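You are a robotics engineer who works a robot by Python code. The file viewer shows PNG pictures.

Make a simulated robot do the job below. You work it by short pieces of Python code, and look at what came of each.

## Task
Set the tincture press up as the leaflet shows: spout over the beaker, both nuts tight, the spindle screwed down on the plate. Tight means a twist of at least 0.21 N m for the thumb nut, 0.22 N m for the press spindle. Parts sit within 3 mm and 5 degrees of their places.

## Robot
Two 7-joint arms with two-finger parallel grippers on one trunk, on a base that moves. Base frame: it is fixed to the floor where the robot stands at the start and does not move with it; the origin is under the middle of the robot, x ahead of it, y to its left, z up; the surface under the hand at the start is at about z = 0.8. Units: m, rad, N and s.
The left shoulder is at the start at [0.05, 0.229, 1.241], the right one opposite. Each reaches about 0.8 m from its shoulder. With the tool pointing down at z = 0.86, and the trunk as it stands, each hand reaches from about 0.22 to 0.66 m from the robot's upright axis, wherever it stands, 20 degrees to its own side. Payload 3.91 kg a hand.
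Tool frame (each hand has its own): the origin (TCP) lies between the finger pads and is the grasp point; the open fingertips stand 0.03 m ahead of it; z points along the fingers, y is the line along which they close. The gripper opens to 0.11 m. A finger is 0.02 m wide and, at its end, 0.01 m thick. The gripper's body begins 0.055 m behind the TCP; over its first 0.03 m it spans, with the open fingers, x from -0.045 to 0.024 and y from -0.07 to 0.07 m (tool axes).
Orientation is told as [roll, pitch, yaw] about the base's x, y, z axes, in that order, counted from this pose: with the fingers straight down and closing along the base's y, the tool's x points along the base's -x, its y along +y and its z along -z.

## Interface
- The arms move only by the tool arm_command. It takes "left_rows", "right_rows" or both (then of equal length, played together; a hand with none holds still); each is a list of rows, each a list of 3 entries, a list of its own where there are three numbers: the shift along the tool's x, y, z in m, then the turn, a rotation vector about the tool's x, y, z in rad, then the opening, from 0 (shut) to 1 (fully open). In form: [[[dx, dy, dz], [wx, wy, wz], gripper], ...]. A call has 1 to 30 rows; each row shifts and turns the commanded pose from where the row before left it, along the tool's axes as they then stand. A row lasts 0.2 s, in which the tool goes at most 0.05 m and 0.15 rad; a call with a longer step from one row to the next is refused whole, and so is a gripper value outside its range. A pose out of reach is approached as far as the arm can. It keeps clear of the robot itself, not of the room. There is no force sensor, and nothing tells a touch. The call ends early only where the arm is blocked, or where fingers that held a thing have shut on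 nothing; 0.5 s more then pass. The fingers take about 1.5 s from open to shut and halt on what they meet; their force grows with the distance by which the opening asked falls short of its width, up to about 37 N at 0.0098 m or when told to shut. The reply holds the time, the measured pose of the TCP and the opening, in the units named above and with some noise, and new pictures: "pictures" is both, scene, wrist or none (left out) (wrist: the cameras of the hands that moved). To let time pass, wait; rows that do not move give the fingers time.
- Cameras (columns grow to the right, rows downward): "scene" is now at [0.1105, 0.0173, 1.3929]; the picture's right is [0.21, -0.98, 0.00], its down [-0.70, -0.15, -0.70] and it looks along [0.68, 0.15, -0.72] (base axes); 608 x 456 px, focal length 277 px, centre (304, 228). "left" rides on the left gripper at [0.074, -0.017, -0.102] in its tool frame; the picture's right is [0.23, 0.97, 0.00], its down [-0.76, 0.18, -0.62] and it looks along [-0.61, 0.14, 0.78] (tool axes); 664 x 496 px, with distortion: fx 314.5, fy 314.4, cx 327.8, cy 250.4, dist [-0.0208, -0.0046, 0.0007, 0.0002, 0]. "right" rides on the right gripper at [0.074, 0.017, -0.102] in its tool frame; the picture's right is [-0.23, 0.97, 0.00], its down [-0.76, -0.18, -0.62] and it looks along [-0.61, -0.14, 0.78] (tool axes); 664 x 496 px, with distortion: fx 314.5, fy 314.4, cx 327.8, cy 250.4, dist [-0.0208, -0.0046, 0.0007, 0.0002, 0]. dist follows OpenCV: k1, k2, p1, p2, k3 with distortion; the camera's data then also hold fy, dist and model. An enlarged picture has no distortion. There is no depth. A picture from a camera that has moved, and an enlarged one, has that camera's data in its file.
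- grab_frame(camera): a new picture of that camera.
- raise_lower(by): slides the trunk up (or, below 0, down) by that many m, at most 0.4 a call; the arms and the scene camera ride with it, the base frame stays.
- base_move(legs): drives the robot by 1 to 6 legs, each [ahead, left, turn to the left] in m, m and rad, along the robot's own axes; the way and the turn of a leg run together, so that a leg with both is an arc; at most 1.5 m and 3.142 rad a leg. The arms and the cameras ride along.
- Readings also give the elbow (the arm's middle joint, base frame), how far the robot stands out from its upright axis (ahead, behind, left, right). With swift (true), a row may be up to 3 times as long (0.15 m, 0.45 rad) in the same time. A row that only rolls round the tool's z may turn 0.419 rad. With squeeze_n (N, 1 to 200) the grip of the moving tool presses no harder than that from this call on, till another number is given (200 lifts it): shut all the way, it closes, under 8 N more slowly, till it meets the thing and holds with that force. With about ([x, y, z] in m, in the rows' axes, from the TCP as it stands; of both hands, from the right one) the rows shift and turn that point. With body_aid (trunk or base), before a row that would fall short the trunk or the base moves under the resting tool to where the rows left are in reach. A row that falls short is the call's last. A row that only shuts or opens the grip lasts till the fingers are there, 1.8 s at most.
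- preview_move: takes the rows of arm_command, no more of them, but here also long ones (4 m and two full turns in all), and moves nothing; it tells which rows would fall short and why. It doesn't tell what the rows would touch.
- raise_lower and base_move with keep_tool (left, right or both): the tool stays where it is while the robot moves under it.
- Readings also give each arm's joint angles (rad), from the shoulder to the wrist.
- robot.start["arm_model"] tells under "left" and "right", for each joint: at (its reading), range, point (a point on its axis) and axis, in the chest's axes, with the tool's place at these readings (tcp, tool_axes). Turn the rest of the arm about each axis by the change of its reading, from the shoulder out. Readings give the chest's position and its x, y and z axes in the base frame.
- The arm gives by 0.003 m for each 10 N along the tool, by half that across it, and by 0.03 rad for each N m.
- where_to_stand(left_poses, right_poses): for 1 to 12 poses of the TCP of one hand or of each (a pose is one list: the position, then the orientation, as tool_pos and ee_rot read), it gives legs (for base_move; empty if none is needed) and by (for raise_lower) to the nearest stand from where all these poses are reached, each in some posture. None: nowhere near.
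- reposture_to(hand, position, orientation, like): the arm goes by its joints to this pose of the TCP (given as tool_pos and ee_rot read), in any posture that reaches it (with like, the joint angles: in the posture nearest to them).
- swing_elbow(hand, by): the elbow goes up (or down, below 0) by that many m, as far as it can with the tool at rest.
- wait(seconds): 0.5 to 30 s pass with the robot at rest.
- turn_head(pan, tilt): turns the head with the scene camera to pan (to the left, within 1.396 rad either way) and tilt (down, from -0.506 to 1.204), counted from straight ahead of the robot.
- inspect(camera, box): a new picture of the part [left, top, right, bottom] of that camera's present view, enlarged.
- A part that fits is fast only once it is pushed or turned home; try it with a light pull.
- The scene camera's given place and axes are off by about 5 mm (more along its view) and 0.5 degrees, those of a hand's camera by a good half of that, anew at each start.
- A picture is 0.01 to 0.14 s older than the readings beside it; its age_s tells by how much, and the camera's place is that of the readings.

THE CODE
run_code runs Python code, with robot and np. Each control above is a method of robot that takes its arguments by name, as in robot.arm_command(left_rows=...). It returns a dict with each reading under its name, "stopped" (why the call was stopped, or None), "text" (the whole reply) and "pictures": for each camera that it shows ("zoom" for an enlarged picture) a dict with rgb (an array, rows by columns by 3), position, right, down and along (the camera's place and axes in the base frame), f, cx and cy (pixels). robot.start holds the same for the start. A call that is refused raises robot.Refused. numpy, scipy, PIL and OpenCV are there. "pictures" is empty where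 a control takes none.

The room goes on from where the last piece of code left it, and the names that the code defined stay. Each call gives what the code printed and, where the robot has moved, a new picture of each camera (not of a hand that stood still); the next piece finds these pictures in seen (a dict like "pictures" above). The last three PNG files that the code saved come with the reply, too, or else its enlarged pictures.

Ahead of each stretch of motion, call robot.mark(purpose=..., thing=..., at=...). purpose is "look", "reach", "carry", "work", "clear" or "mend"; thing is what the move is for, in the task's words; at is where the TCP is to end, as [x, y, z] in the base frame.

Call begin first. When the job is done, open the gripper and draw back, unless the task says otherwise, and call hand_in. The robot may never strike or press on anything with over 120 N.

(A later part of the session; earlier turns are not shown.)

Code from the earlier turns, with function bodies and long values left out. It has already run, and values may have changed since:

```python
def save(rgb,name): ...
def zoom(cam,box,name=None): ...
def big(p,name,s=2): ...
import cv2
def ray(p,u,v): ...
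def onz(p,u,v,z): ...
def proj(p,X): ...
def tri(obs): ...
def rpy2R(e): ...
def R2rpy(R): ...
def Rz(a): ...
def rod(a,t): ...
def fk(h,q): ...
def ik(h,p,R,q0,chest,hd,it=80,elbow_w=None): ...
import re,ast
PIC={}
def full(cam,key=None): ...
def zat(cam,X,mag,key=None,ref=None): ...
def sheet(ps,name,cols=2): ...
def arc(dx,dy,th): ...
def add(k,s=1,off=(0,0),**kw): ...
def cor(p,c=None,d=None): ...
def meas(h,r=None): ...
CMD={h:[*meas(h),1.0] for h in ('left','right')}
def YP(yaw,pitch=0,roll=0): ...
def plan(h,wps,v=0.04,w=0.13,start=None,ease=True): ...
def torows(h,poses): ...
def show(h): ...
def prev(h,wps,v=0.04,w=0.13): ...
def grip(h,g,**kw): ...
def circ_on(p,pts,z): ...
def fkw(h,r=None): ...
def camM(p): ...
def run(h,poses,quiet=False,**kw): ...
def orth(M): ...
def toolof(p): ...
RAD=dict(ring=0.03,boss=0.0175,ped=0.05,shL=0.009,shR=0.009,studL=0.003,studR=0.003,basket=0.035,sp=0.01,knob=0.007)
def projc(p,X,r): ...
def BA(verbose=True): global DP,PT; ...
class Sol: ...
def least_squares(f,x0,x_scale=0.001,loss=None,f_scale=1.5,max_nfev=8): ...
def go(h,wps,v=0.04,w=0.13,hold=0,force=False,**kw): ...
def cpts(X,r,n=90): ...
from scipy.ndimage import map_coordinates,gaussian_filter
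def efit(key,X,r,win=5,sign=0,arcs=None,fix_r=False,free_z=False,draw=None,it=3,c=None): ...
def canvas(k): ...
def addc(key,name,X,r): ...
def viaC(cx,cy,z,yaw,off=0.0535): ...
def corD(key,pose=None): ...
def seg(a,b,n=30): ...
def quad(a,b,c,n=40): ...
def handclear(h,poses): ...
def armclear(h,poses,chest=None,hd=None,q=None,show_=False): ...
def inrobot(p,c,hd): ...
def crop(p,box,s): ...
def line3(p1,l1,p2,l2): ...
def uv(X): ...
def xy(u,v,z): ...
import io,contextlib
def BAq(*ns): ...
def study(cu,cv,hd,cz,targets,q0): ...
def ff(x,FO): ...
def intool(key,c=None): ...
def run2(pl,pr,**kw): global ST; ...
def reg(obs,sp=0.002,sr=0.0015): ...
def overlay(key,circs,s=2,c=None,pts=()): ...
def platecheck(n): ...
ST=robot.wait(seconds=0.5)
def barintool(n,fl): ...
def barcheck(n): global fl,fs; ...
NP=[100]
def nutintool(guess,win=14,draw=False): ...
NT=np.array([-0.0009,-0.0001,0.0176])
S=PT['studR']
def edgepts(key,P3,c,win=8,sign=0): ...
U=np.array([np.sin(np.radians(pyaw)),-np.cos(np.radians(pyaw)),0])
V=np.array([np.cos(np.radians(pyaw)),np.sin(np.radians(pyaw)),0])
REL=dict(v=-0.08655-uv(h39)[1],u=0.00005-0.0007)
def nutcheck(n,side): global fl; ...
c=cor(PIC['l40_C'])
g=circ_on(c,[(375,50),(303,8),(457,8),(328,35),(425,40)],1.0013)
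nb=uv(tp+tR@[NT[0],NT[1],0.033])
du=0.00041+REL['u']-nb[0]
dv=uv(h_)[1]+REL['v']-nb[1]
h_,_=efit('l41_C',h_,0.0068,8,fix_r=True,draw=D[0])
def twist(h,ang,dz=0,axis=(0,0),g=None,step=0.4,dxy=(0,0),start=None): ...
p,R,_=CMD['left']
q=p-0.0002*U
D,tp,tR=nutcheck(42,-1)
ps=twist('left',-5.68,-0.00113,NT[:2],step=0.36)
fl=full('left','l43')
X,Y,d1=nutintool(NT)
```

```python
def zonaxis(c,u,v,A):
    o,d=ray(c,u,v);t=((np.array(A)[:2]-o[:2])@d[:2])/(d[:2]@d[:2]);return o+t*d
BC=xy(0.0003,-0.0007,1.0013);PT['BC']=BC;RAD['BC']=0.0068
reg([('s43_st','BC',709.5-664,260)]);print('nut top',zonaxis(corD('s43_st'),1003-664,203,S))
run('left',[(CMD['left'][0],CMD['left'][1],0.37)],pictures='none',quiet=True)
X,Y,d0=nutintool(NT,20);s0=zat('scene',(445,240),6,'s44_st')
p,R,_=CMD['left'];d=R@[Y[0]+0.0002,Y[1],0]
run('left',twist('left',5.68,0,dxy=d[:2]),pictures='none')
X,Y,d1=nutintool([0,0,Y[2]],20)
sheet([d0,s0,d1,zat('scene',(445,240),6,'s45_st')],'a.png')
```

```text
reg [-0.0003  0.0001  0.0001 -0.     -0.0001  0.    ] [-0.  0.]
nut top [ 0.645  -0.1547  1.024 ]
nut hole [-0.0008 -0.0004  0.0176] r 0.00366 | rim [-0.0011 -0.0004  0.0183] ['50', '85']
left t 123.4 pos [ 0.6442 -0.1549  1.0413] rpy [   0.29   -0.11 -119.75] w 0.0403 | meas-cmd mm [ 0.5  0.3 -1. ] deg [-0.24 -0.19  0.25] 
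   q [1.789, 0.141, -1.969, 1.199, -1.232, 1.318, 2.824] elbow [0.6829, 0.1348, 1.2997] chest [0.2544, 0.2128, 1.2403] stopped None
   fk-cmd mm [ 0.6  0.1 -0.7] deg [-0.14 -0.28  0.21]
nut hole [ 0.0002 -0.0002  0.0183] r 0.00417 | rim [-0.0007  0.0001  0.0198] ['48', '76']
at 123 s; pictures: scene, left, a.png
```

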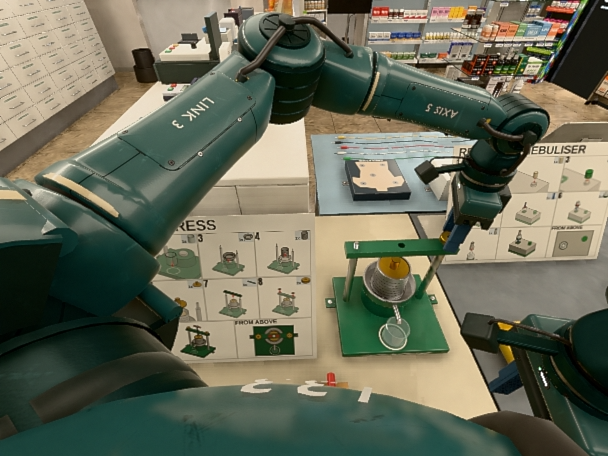

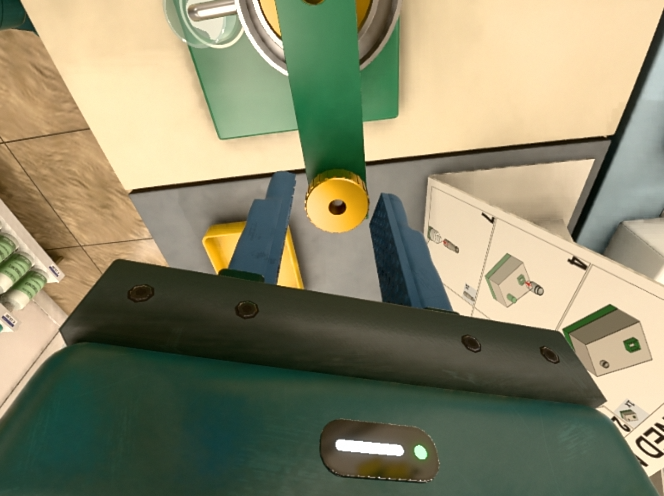

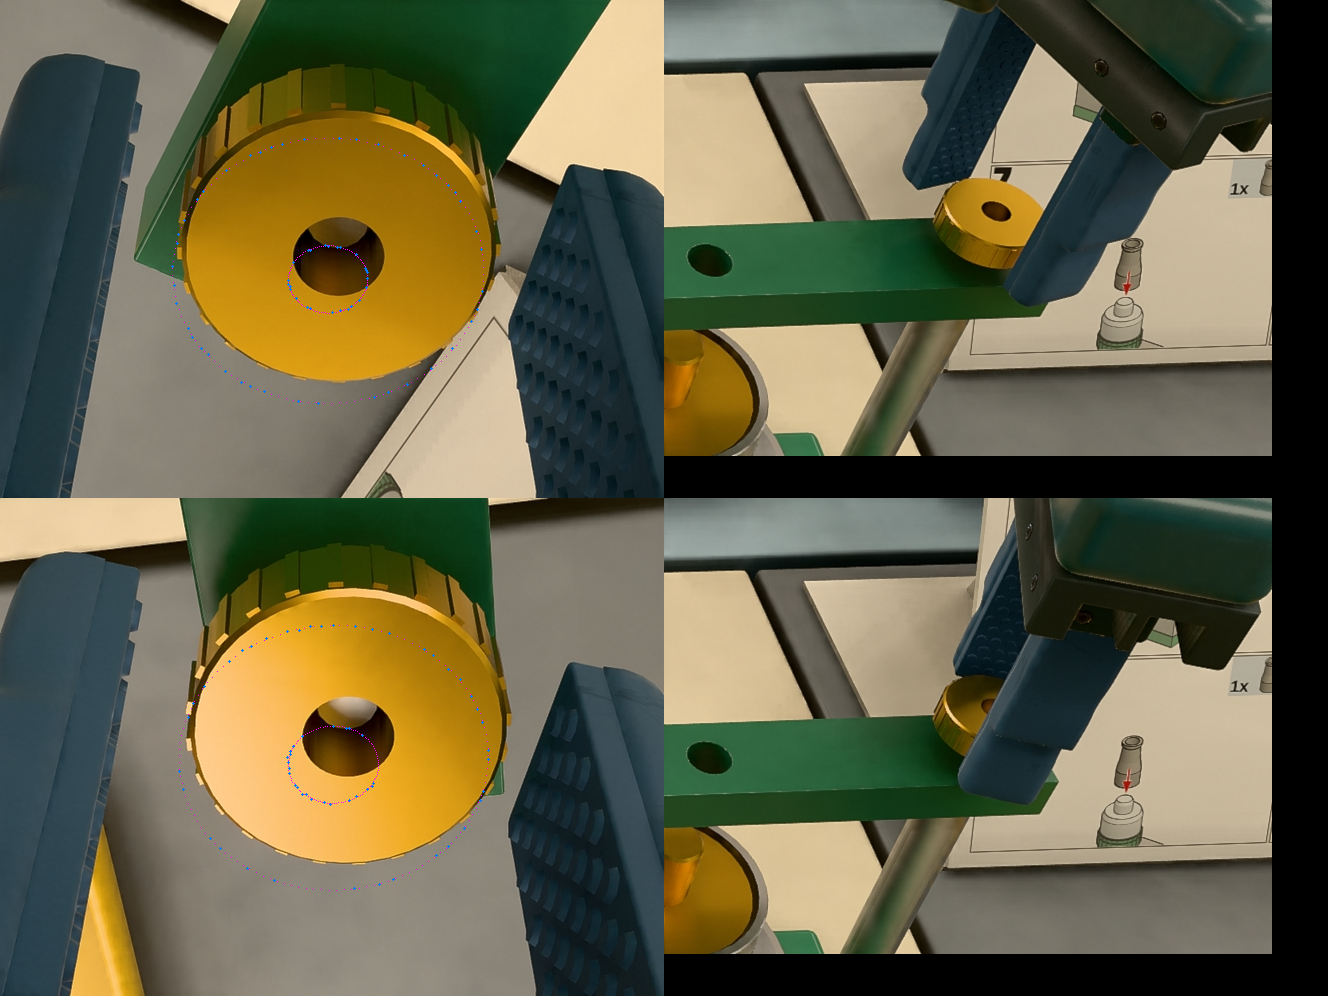

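```python
def coarse(key,c,circs,rng=70):
    im=gaussian_filter(np.asarray(PIC[key]['rgb']).astype(np.float32),(1.5,1.5,0));gx=np.gradient(im,axis=1);gy=np.gradient(im,axis=0)
    gx=np.pad(gx,((rng+200,)*2,(rng+200,)*2,(0,0)));gy=np.pad(gy,((rng+200,)*2,(rng+200,)*2,(0,0)));sc=0
    for X,r in circs:
        q=proj(c,cpts(X,r,72));t=np.roll(q,-1,0)-np.roll(q,1,0);n=np.c_[t[:,1],-t[:,0]];n/=np.linalg.norm(n,axis=1)[:,None]
        for (u,v),(a,b) in zip(q.astype(int)+200,n):
            sl=np.s_[v:v+2*rng+1,u:u+2*rng+1];sc=sc+np.minimum(np.linalg.norm(gx[sl]*a+gy[sl]*b,axis=2),12)-0.5*np.minimum(np.linalg.norm(gx[sl]*b-gy[sl]*a,axis=2),12)
    j=np.unravel_index(sc.argmax(),sc.shape);X=np.array(circs[0][0],float);q=proj(c,X)[0]+[j[1]-rng,j[0]-rng];return onz(c,*q,X[2])
def nutintool(guess,win=None,key=None):
    if key is None: NP[0]+=1;key='l%d_nut'%NP[0];p=zoom('left',[268,160,400,259]);p['cam']='left';PIC[key]=p
    c=intool(key);d=canvas(key);G=coarse(key,c,[(guess,0.0043),(guess,0.01444)])
    with contextlib.redirect_stdout(io.StringIO()) as f:
        X,r=efit(key,G,0.0043,4,c=c,draw=d);Y,_=efit(key,X,0.01444,4,c=c,free_z=True,draw=d)
    print('nut hole',X,'r %.5f'%r,'| rim',Y,re.findall(r'inl (\d+)',f.getvalue()));return X,Y,d
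X,Y,d0=nutintool([0,0,0.022],key='l%d_nut'%(NP[0]-1));X,Y,d1=nutintool([0,0,0.022],key='l%d_nut'%NP[0])
reg([('s44_st','BC',709.5-664,260)]);print('nut top',zonaxis(corD('s44_st'),996.5-664,211.5,S))
def studdepth(key,Y,guess):
    c=intool(key)
    with contextlib.redirect_stdout(io.StringIO()): Z,_=efit(key,Y+[0,0,guess],0.003,9,c=c,fix_r=True,arcs=[(40,140)],sign=-1)
    q=proj(c,Z)[0];return zonaxis(c,*q,Y)[2]-Y[2]
k='l%d_nut'%NP[0];print('stud below nut top',studdepth(k,X,0.0065))
sheet([d0,d1],'a.png')
```

```text
nut hole [-0.0008  0.0006  0.022 ] r 0.00432 | rim [-0.0008  0.0006  0.022 ] ['180', '146']
nut hole [0.0013 0.001  0.022 ] r 0.00432 | rim [0.001  0.0011 0.0224] ['180', '172']
reg [-0.0002  0.      0.0001 -0.     -0.0001  0.    ] [-0.  0.]
nut top [ 0.6454 -0.1544  1.0199]
stud below nut top 0.006695259485433702
at 123 s; pictures: a.png
```

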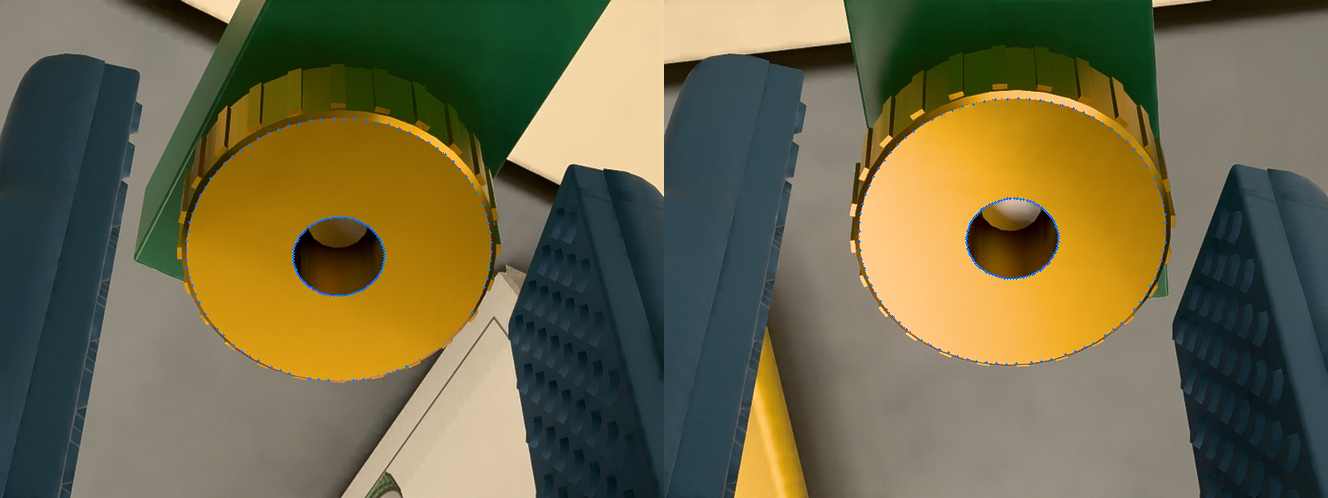

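```python
p,R,_=CMD['left'];q=p+R@[0.0009,0.0009,0.0034]
run('left',[(q,R,0.33),(q,R,0)],pictures='none')
X,Y,d0=nutintool([0,0,0.019]);print('depth',studdepth('l%d_nut'%NP[0],X,0.0065))
st=(q-[0,0,0.001],R,0);ps=twist('left',-5.68,-0.00113,Y[:2],step=0.38,start=st)
run('left',ps,pictures='none')
X,Y,d1=nutintool(Y);print('depth',studdepth('l%d_nut'%NP[0],X,0.0055))
sheet([d0,d1,zat('scene',(445,240),6,'s46_st')],'a.png')
```

```text
left t 124.5 pos [ 0.6446 -0.1542  1.0392] rpy [   0.29   -0.11 -119.75] w 0.0283 | meas-cmd mm [-0.3  0.6  0.3] deg [-0.24 -0.19  0.25] 
   q [1.782, 0.145, -1.97, 1.199, -1.236, 1.311, 2.822] elbow [0.6866, 0.1357, 1.3008] chest [0.2545, 0.2129, 1.2403] stopped None
   fk-cmd mm [ 1.   0.2 -0.8] deg [-0.28 -0.13  0.27]
nut hole [-0.0002  0.      0.019 ] r 0.00432 | rim [-0.0004  0.0001  0.0192] ['180', '157']
depth 0.006718901884093742
left t 128.2 pos [ 0.6456 -0.1545  1.0366] rpy [  0.11   0.06 -85.66] w 0.0283 | meas-cmd mm [ 0.9  0.3 -0.1] deg [ 0.07 -0.11 -0.22] 
   q [1.616, 0.183, -1.691, 1.192, -1.489, 1.485, -2.833] elbow [0.6935, 0.1411, 1.2516] chest [0.254, 0.213, 1.2401] stopped None
   fk-cmd mm [0.1 0.1 0.6] deg [ 0.06 -0.1  -0.26]
nut hole [-0.0004  0.0001  0.0192] r 0.00434 | rim [-0.0002  0.      0.019 ] ['180', '138']
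depth 0.005567836325287651
at 128 s; pictures: scene, left, a.png
```

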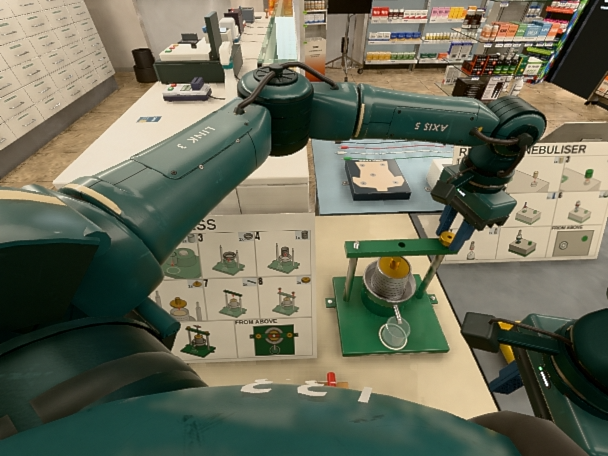

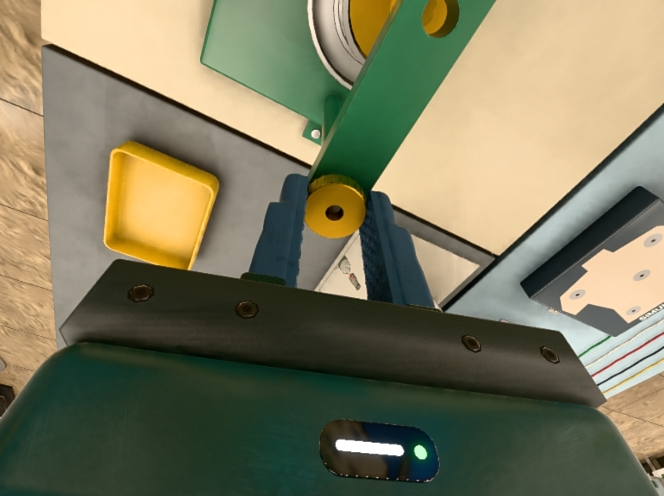

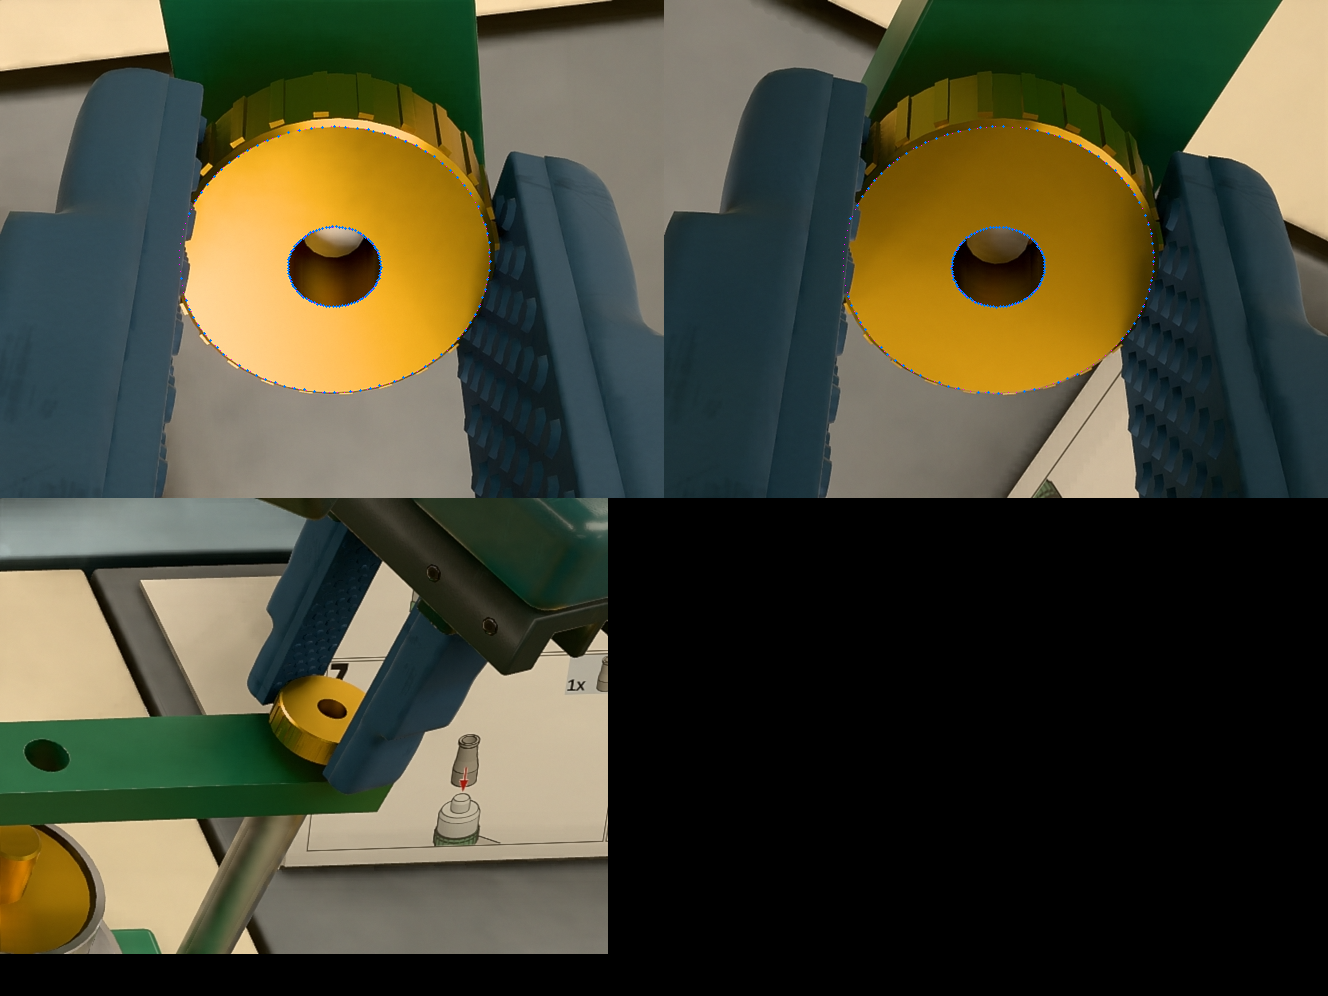

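```python
def ribphase(key,Y):
    c=intool(key);im=np.asarray(PIC[key]['rgb']).astype(float).sum(2);a=np.radians(np.arange(-62,36,0.25));v=0
    for dz in (0.003,0.005,0.007):
        q=proj(c,np.c_[Y[0]+0.0152*np.cos(a),Y[1]+0.0152*np.sin(a),0*a+Y[2]+dz]);v=v+np.abs(np.gradient(map_coordinates(im,[q[:,1]-.5,q[:,0]-.5],order=1)))
    return float(np.degrees(np.angle((v*np.hanning(len(a))*np.exp(24j*a)).sum()))/24)
def nutstate(G,dep):
    X,Y,d=nutintool(G);k='l%d_nut'%NP[0];dep=studdepth(k,X,dep);print('   depth %.2f mm, rib phase %.1f deg'%(dep*1e3,ribphase(k,X)));return Y,dep,d
def regrip(Y,dep,back=5.68,sq=25,zt=0.0185):
    p,R,_=CMD['left']
    run('left',[(p,R,0.37)]+twist('left',back,0,g=0.37),pictures='none',quiet=True)
    Y,dep,d=nutstate(Y,dep);p,R,_=CMD['left'];e=np.clip([Y[0]*0.8,Y[1]*0.8,Y[2]-zt],-0.002,0.002);q=p+R@e
    run('left',[(q,R,0.33),(q,R,0)],pictures='none',squeeze_n=sq)
    return nutstate([0,0,zt],dep)
def stroke(Y,dep,ang,press=0.0003,step=0.38):
    p,R,_=CMD['left'];dz=ang/(2*np.pi)*0.00125
    run('left',twist('left',-ang,-dz,Y[:2],step=step,start=(p-[0,0,press],R,0)),pictures='none')
    return nutstate(Y,dep-dz*0.7)
Y,dep,d0=regrip(Y,0.0056)
Y,dep,d1=stroke(Y,dep,5.68)
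sheet([d0,d1],'a.png')
```

```text
nut hole [-0.0008 -0.      0.019 ] r 0.00437 | rim [-0.0001 -0.0002  0.0179] ['180', '171']
   depth 5.56 mm, rib phase 6.4 deg
left t 133.2 pos [ 0.6445 -0.1542  1.0361] rpy [   0.17    0.11 -119.58] w 0.0289 | meas-cmd mm [-0.   0.6 -1.2] deg [ 0.01 -0.21  0.42] 
   q [1.77, 0.143, -1.957, 1.194, -1.251, 1.321, 2.826] elbow [0.6823, 0.136, 1.2946] chest [0.2541, 0.2135, 1.2404] stopped None
   fk-cmd mm [ 0.1  0.4 -1.1] deg [-0.06 -0.2   0.28]
nut hole [0.0001 0.0001 0.0185] r 0.00435 | rim [0.0004 0.     0.0179] ['180', '164']
   depth 5.55 mm, rib phase 6.9 deg
left t 136.8 pos [ 0.6449 -0.155   1.0346] rpy [ -0.11  -0.29 -85.37] w 0.0288 | meas-cmd mm [ 0.2 -0.1 -1.3] deg [-0.29  0.09  0.07] 
   q [1.604, 0.188, -1.682, 1.196, -1.501, 1.478, -2.829] elbow [0.6966, 0.1411, 1.2487] chest [0.2537, 0.212, 1.2411] stopped None
   fk-cmd mm [-0.1 -1.1 -1. ] deg [-0.38  0.12 -0.05]
nut hole [ 0.0005 -0.      0.0179] r 0.00432 | rim [ 0.0004 -0.      0.018 ] ['180', '141']
   depth 4.45 mm, rib phase -4.6 deg
at 137 s; pictures: scene, a.png
```

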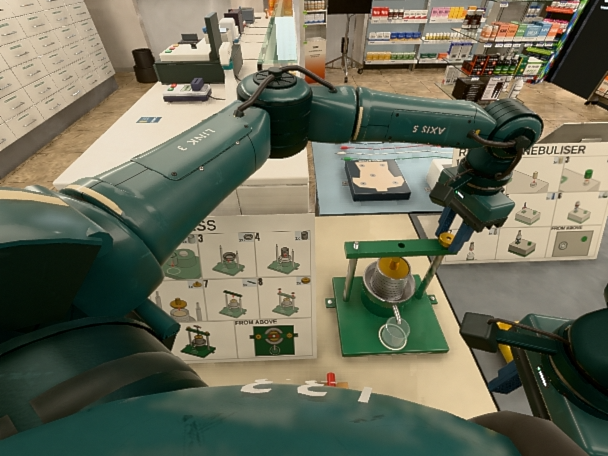

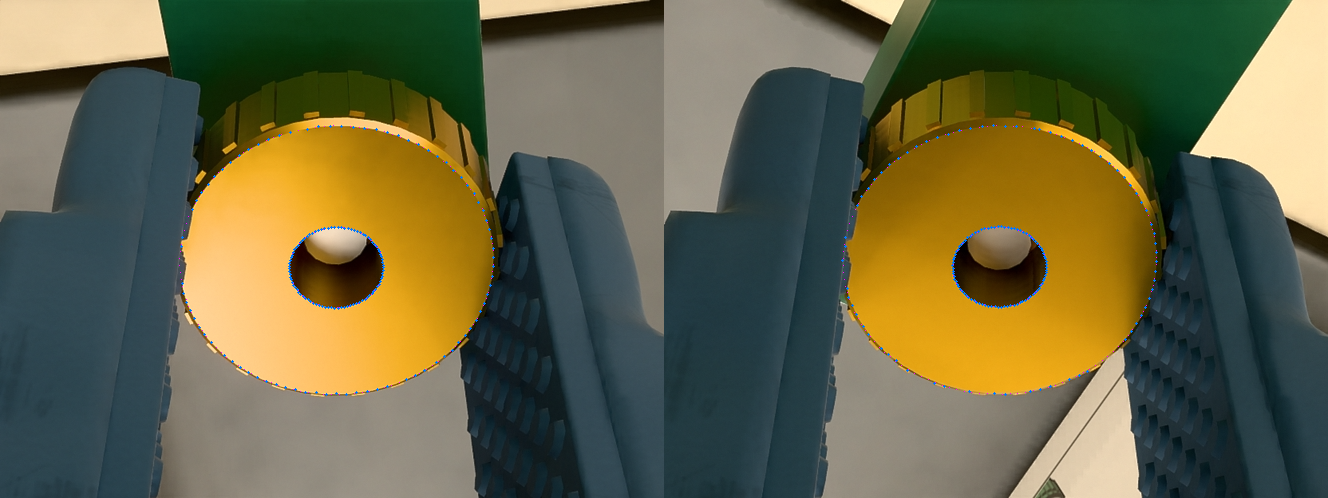

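```python
Y,dep,d0=regrip(Y,dep);D=[d0]
for i in range(2):
    d_=dep;Y,dep,d1=stroke(Y,dep,2.84,press=0.0003 if i==0 else 0);D.append(d1)
    if d_-dep<0.00048: print('slowed');break
sheet(D,'a.png')
```

```text
nut hole [-0.0002  0.0001  0.018 ] r 0.00435 | rim [-0.      0.0001  0.0176] ['177', '171']
   depth 4.41 mm, rib phase 3.4 deg
left t 142.1 pos [ 0.646  -0.1543  1.0362] rpy [   0.06   -0.06 -119.75] w 0.0291 | meas-cmd mm [ 1.2  0.6 -0.6] deg [-0.08 -0.02  0.25] 
   q [1.759, 0.147, -1.944, 1.19, -1.264, 1.328, 2.824] elbow [0.6859, 0.1335, 1.2922] chest [0.2542, 0.2122, 1.2408] stopped None
   fk-cmd mm [ 1.3 -0.8 -1.4] deg [-0.05 -0.12  0.28]
nut hole [-0.0001  0.      0.0185] r 0.00434 | rim [-0.      0.      0.0184] ['176', '162']
   depth 4.42 mm, rib phase 2.6 deg
left t 144.4 pos [ 0.6439 -0.1555  1.0347] rpy [ 0.17  0.   77.35] w 0.0291 | meas-cmd mm [-0.9 -0.5 -1.2] deg [0.04 0.17 0.07] 
   q [1.667, 0.173, -1.785, 1.187, -1.405, 1.422, 0.002] elbow [0.6923, 0.1389, 1.265] chest [0.254, 0.213, 1.2412] stopped None
   fk-cmd mm [ 0.1 -0.6  0.2] deg [-0.11  0.18  0.11]
nut hole [-0.      0.      0.0184] r 0.00434 | rim [0.     0.     0.0183] ['177', '129']
   depth 3.87 mm, rib phase 3.4 deg
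left t 146.5 pos [ 0.6439 -0.155   1.0342] rpy [  0.11   0.   -85.31] w 0.0291 | meas-cmd mm [-0.9  0.  -1.1] deg [ 0.01 -0.11  0.13] 
   q [1.611, 0.182, -1.696, 1.189, -1.489, 1.478, -2.829] elbow [0.6925, 0.1411, 1.2543] chest [0.2546, 0.213, 1.2411] stopped None
   fk-cmd mm [ 0.7  0.3 -0.9] deg [0.1  0.03 0.1 ]
nut hole [ 0.0001 -0.      0.0183] r 0.00433 | rim [ 0.0001 -0.      0.0182] ['174', '136']
   depth 3.28 mm, rib phase 5.4 deg
at 146 s; pictures: scene, a.png
```

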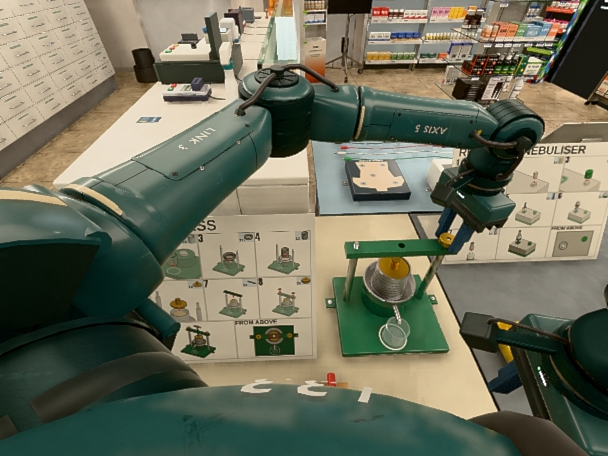

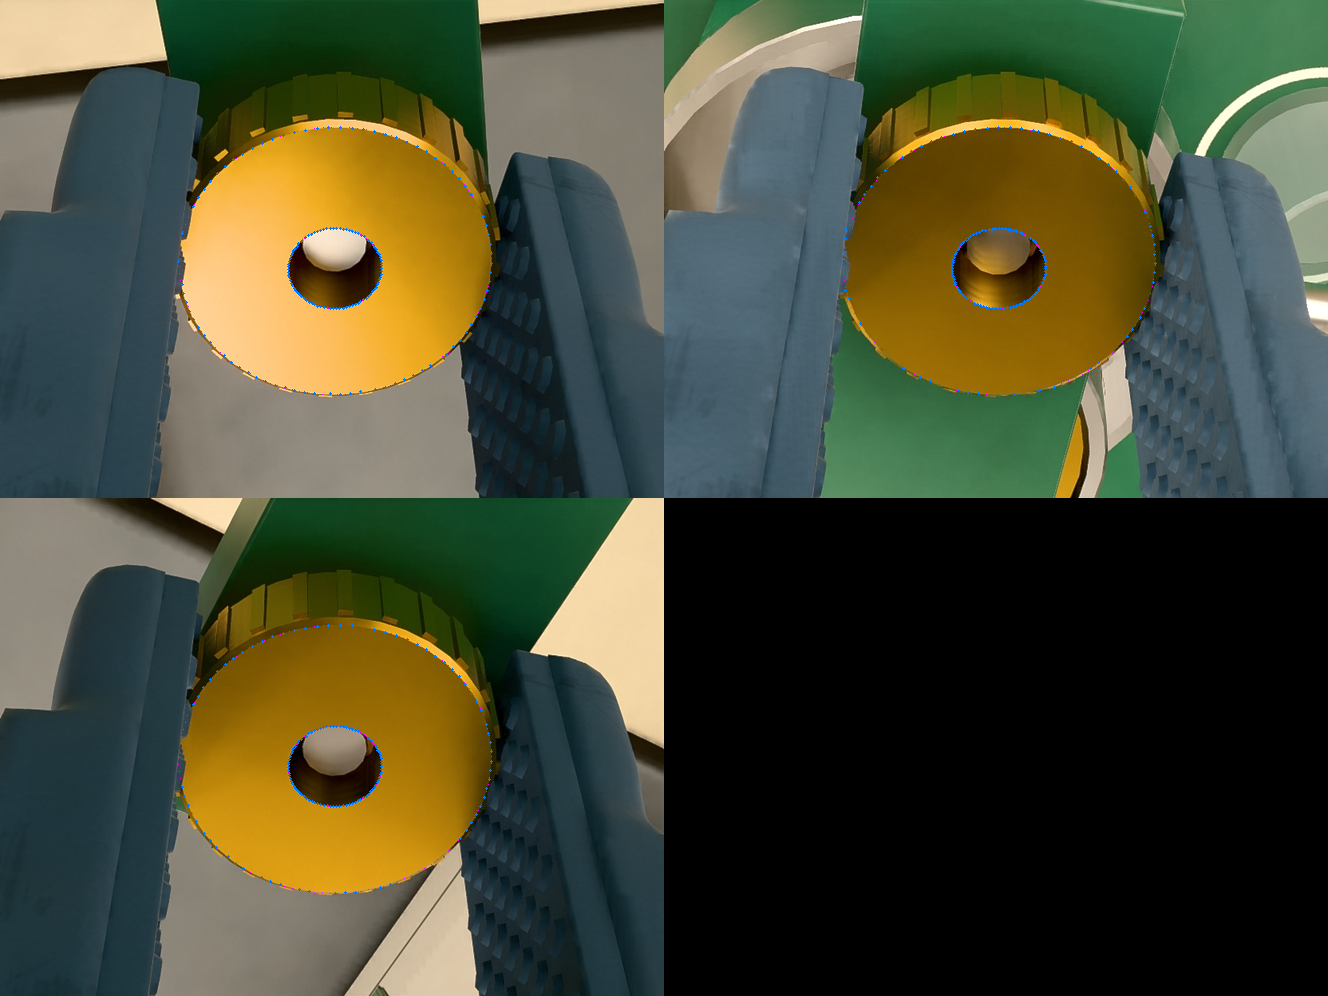

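```python
Y,dep,d0=regrip(Y,dep);D=[d0]
Y,dep,d1=stroke(Y,dep,1.7,step=0.28);D.append(d1)
sheet(D,'a.png')
```

```text
nut hole [-0.0003 -0.      0.0182] r 0.00439 | rim [ 0.0007 -0.0003  0.0166] ['174', '172']
   depth 3.25 mm, rib phase -0.8 deg
left t 151.5 pos [ 0.6462 -0.1528  1.0352] rpy [   0.17    0.06 -119.63] w 0.029 | meas-cmd mm [ 1.4  1.7 -2. ] deg [-0.04 -0.18  0.37] 
   q [1.754, 0.15, -1.937, 1.194, -1.272, 1.333, 2.831] elbow [0.686, 0.1364, 1.2927] chest [0.2547, 0.2129, 1.2408] stopped None
   fk-cmd mm [ 1.3  0.4 -2.6] deg [ 0.09 -0.12  0.46]
nut hole [-0.0005 -0.      0.0185] r 0.00432 | rim [-0.0007  0.      0.0189] ['173', '163']
   depth 3.28 mm, rib phase -1.3 deg
left t 154.0 pos [ 0.6459 -0.1557  1.0349] rpy [  0.29   0.11 143.12] w 0.0289 | meas-cmd mm [ 0.8 -0.2 -1.7] deg [-0.3   0.08  0.53] 
   q [1.686, 0.171, -1.82, 1.19, -1.379, 1.398, 1.145] elbow [0.6923, 0.1362, 1.2717] chest [0.2548, 0.2126, 1.2408] stopped None
   fk-cmd mm [ 1.7 -0.3 -1.9] deg [-0.24  0.    0.44]
nut hole [-0.0007  0.      0.0189] r 0.00433 | rim [-0.0004 -0.0001  0.0182] ['173', '148']
   depth 2.92 mm, rib phase 2.1 deg
at 154 s; pictures: scene, left, a.png
```

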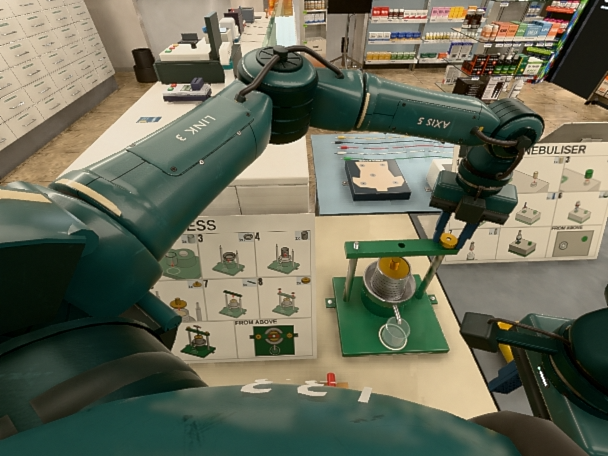

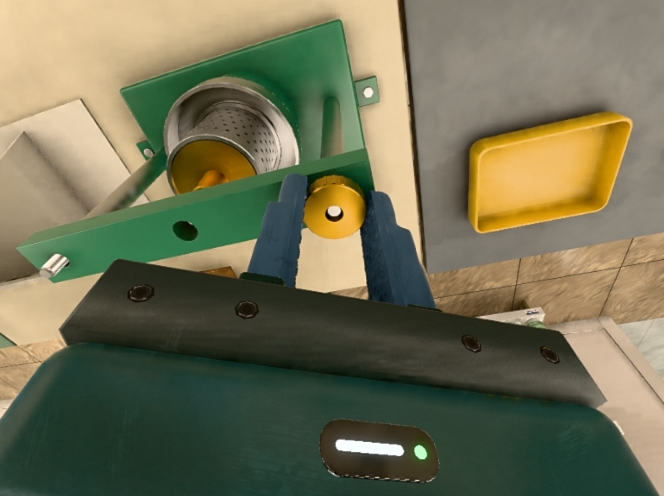

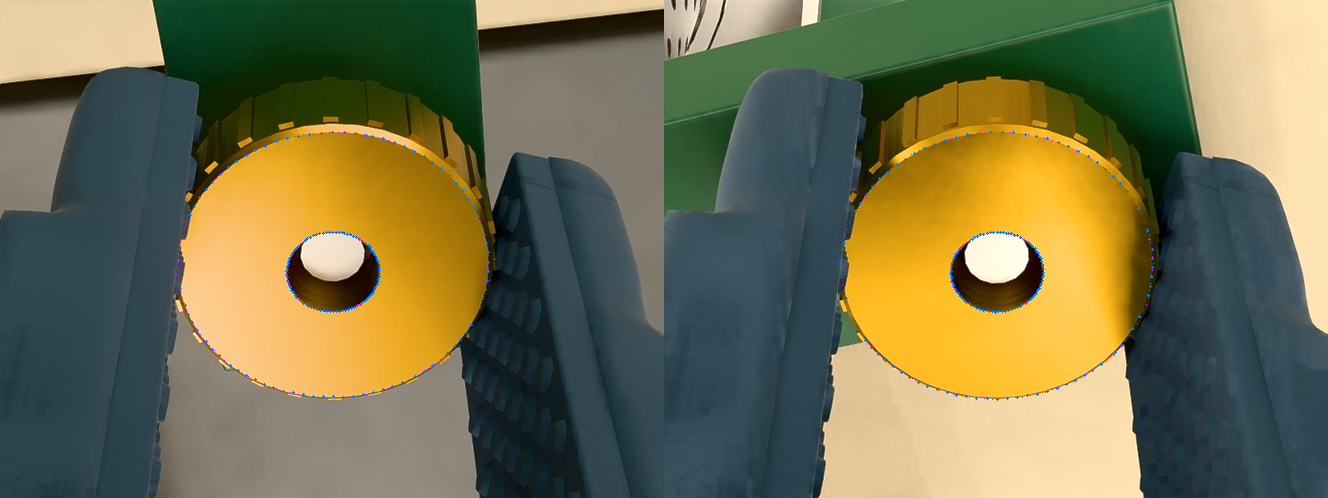

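```python
D=[d1]
Y,dep,d1=stroke(Y,dep,0.5,press=0,step=0.17);D.append(d1)
sheet(D,'a.png')
```

```text
left t 155.1 pos [ 0.6456 -0.1558  1.0357] rpy [  0.17   0.   114.42] w 0.0286 | meas-cmd mm [ 0.7 -0.2 -0.8] deg [-0.07  0.16  0.47] 
   q [1.67, 0.175, -1.791, 1.189, -1.4, 1.417, 0.649] elbow [0.6906, 0.1383, 1.2687] chest [0.2548, 0.2126, 1.2408] stopped None
   fk-cmd mm [ 1.5  0.2 -1.2] deg [-0.14  0.22  0.6 ]
nut hole [ 0.0006 -0.0002  0.0182] r 0.00427 | rim [-0.0003  0.      0.0196] ['171', '128']
   depth 2.96 mm, rib phase 3.1 deg
at 155 s; pictures: scene, left, a.png
```

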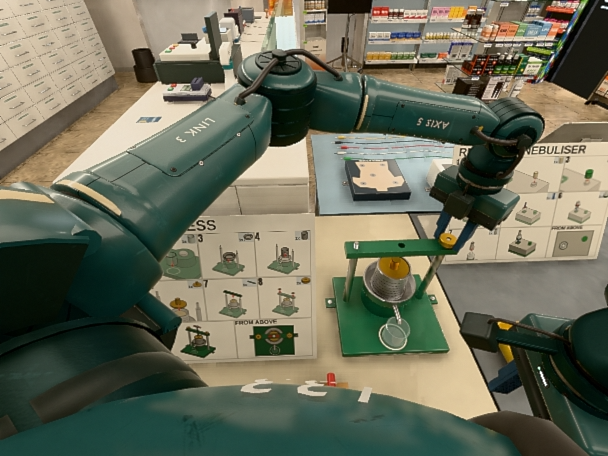

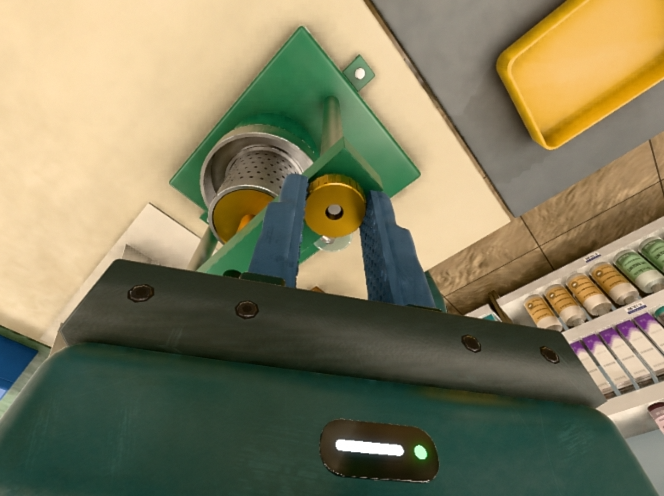

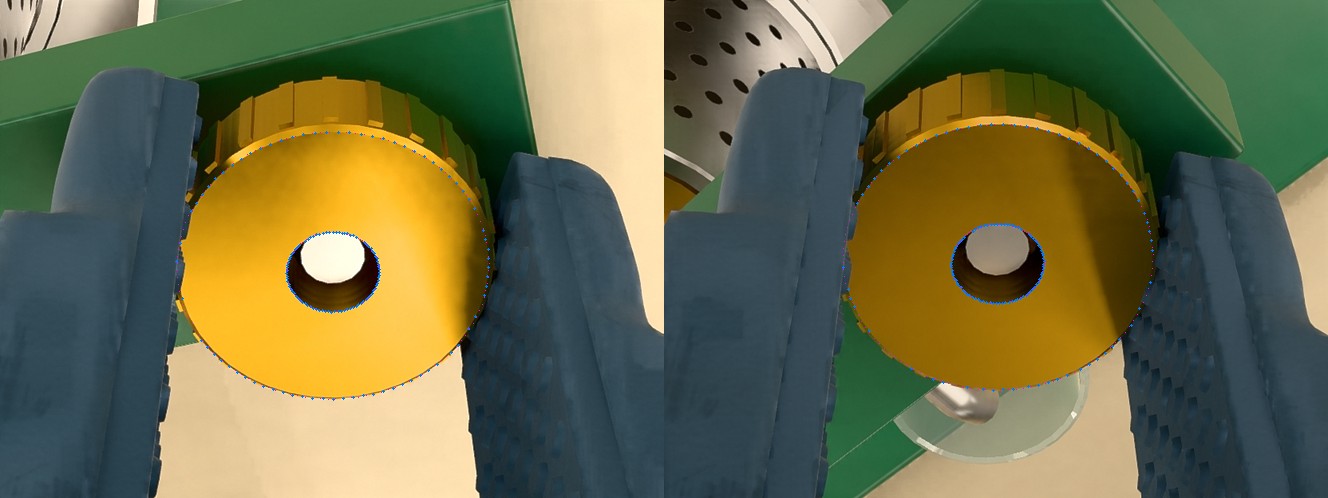

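```python
D=[d1];sa=zat('scene',(448,241),6,'s47_st')
grip('left',0,squeeze_n=200,pictures='none')
Y,dep,d1=stroke(Y,dep,0.39,press=0,step=0.13);D.append(d1);sb=zat('scene',(448,241),6,'s48_st')
fl=full('left','l48');A1=zoom('left',[150,20,420,222]);A2=zoom('left',[470,40,664,260]);r48=dict(ST)
def up(p,box,s): return cv2.resize(np.asarray(p['rgb'])[box[1]:box[3],box[0]:box[2]].astype(np.uint8),None,fx=s,fy=s,interpolation=cv2.INTER_CUBIC)
sheet(D+[up(sa,(240,180,372,280),5),up(sb,(240,180,372,280),5)],'a.png')
```

```text
left t 155.6 pos [ 0.6456 -0.1558  1.0357] rpy [  0.29   0.17 114.31] w 0.0285 | meas-cmd mm [ 0.7 -0.2 -0.8] deg [-0.27  0.19  0.36] 
   q [1.672, 0.176, -1.791, 1.19, -1.4, 1.417, 0.646] elbow [0.6948, 0.1421, 1.2693] chest [0.2536, 0.2116, 1.2406] stopped None
   fk-cmd mm [ 0.6 -0.9 -0.6] deg [-0.2   0.16  0.41]
left t 156.8 pos [ 0.6455 -0.1552  1.0361] rpy [ 0.23 -0.06 92.59] w 0.0286 | meas-cmd mm [ 0.8  0.5 -0.3] deg [0.05 0.23 0.99] 
   q [1.67, 0.175, -1.789, 1.19, -1.401, 1.421, 0.267] elbow [0.6948, 0.1421, 1.2693] chest [0.2535, 0.2119, 1.2407] stopped None
   fk-cmd mm [-0.  -0.1 -0.7] deg [-0.01  0.18  0.97]
nut hole [ 0.0006 -0.0001  0.0196] r 0.00431 | rim [ 0.0004 -0.      0.0198] ['170', '121']
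   depth 2.94 mm, rib phase -3.5 deg
at 157 s; pictures: scene, left, a.png
```

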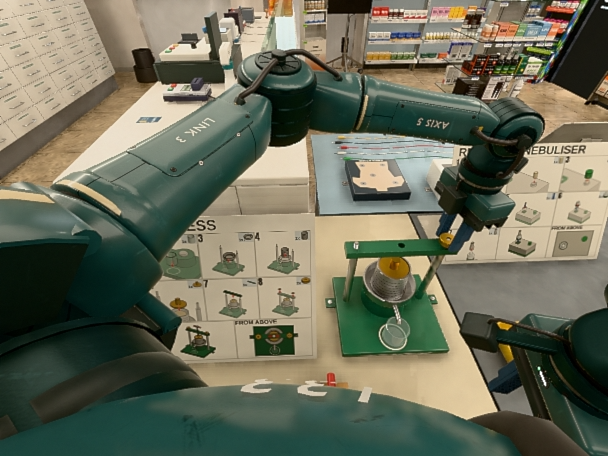

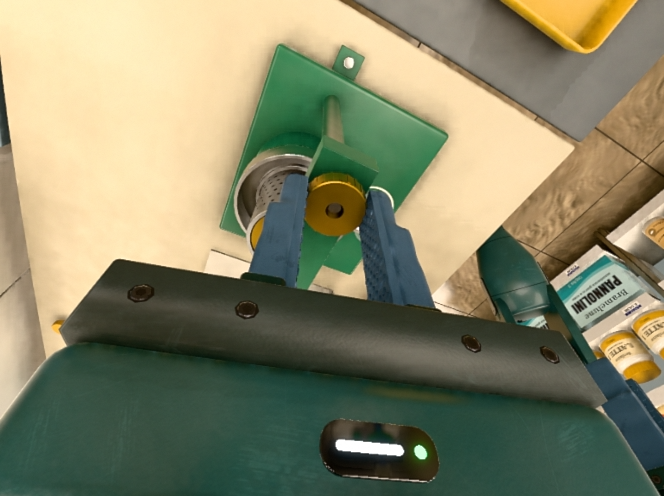

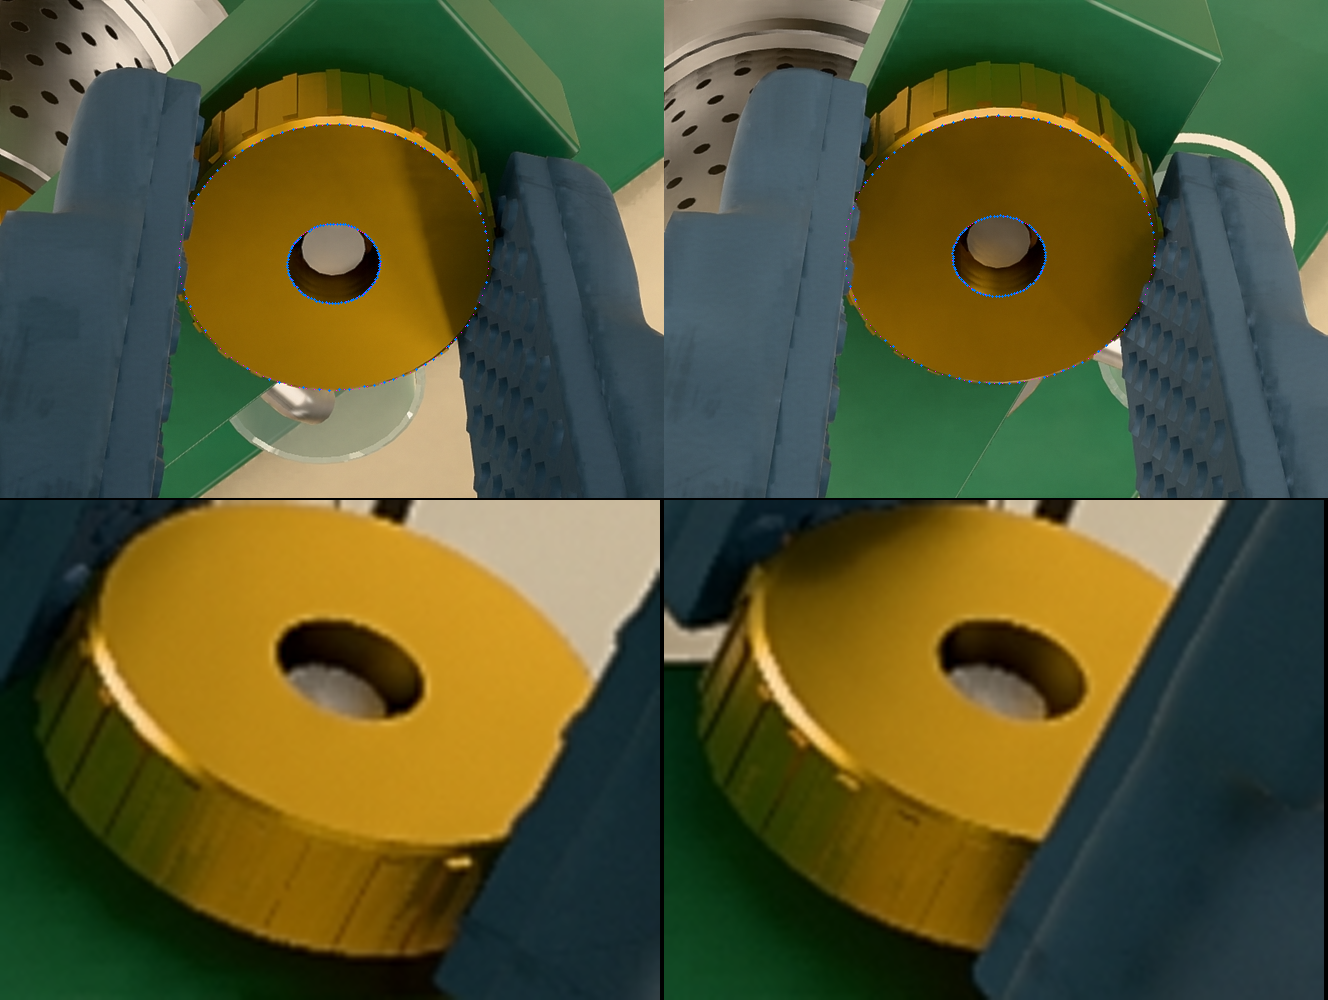

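```python
robot.mark(purpose="clear",thing="thumb nut",at=[0.648,-0.152,1.065])
grip('left',0.38,pictures='none')
p=CMD['left'][0];N2=PT['nut2']
W=[(p+[0.003,0.003,0.03],YP(98),0.4),([0.80,0.0,1.07],YP(165),0.42),([0.93,0.25,1.0],YP(243),0.42),([0.985,0.312,0.925],YP(260.3),0.42),([N2[0],N2[1],0.878],YP(260.3),0.42)]
ps=plan('left',W+[([N2[0],N2[1],0.834],None,None)],0.04,0.145);print(len(ps),handclear('left',ps),armclear('left',ps))
robot.mark(purpose="reach",thing="second thumb nut",at=[float(N2[0]),float(N2[1]),0.834])
go('left',W,w=0.145,hold=2)
fl=full('left','l49');fs=full('scene','s49');tp,tR=toolof(fl);print(tp)
zat('left',N2,5,'l49_nut',fl);D=[canvas('l49_nut')];G=coarse('l49_nut',cor(PIC['l49_nut']),[(N2,0.0043),(N2,0.01444)])
Xn,rn=efit('l49_nut',G,0.0043,4,draw=D[0],sign=1);Xo,_=efit('l49_nut',Xn,0.01444,3,draw=D[0],free_z=True);print(Xn-tp,Xo-tp)
D+=[zat('scene',(400,275),4,'s49_a',fs)]
im=np.ascontiguousarray(fl['rgb']).astype(np.uint8).copy()
for z in (0.9008,0.925):
    for q in proj(cor(fl),seg(xy(0.345,0.3,z),xy(0.345,0.5,z),30)): cv2.circle(im,(int(q[0]),int(q[1])),1,(255,0,255),-1)
sheet(D+[im],'a.png')
```

```text
left t 158.0 pos [ 0.6454 -0.1551  1.036 ] rpy [ 0.17  0.   92.02] w 0.0425 | meas-cmd mm [ 0.7  0.6 -0.4] deg [-0.01  0.17  0.41] 
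   q [1.67, 0.175, -1.789, 1.189, -1.401, 1.421, 0.257] elbow [0.6898, 0.1408, 1.2669] chest [0.2535, 0.2121, 1.2407] stopped None
   fk-cmd mm [ 0.3 -0.  -0.5] deg [-0.04  0.17  0.46]
25 {'postR': (0.036, 4), 'studR': (0.01, 4), 'counter': (0.006, 1)} ({'leaf': 0.034, 'counter': 0.07}, array([ 1.2828,  1.0419, -2.0541,  0.748 , -1.085 ,  0.9815,  1.796 ]))
left t 163.9 pos [0.9948 0.3214 0.8793] rpy [  0.34  -0.17 -99.35] w 0.0454 | meas-cmd mm [1.6 3.8 1.3] deg [-0.23 -0.31  0.35] 
   q [1.429, 1.141, -2.068, 0.89, -1.189, 1.051, 1.871] elbow [0.7498, 0.4248, 1.2117] chest [0.2531, 0.2132, 1.2404] stopped None
   fk-cmd mm [1.3 4.7 1.3] deg [-0.26 -0.24  0.34]
[0.9962 0.3215 0.881 ]
l49_nut [0.9945 0.3176 0.8164] r 0.00432 inl 180 / 180
l49_nut [0.9945 0.3183 0.818 ] r 0.01444 inl 128 / 180
[-0.0017 -0.0039 -0.0646] [-0.0017 -0.0033 -0.063 ]
at 164 s; pictures: scene, left, a.png
```

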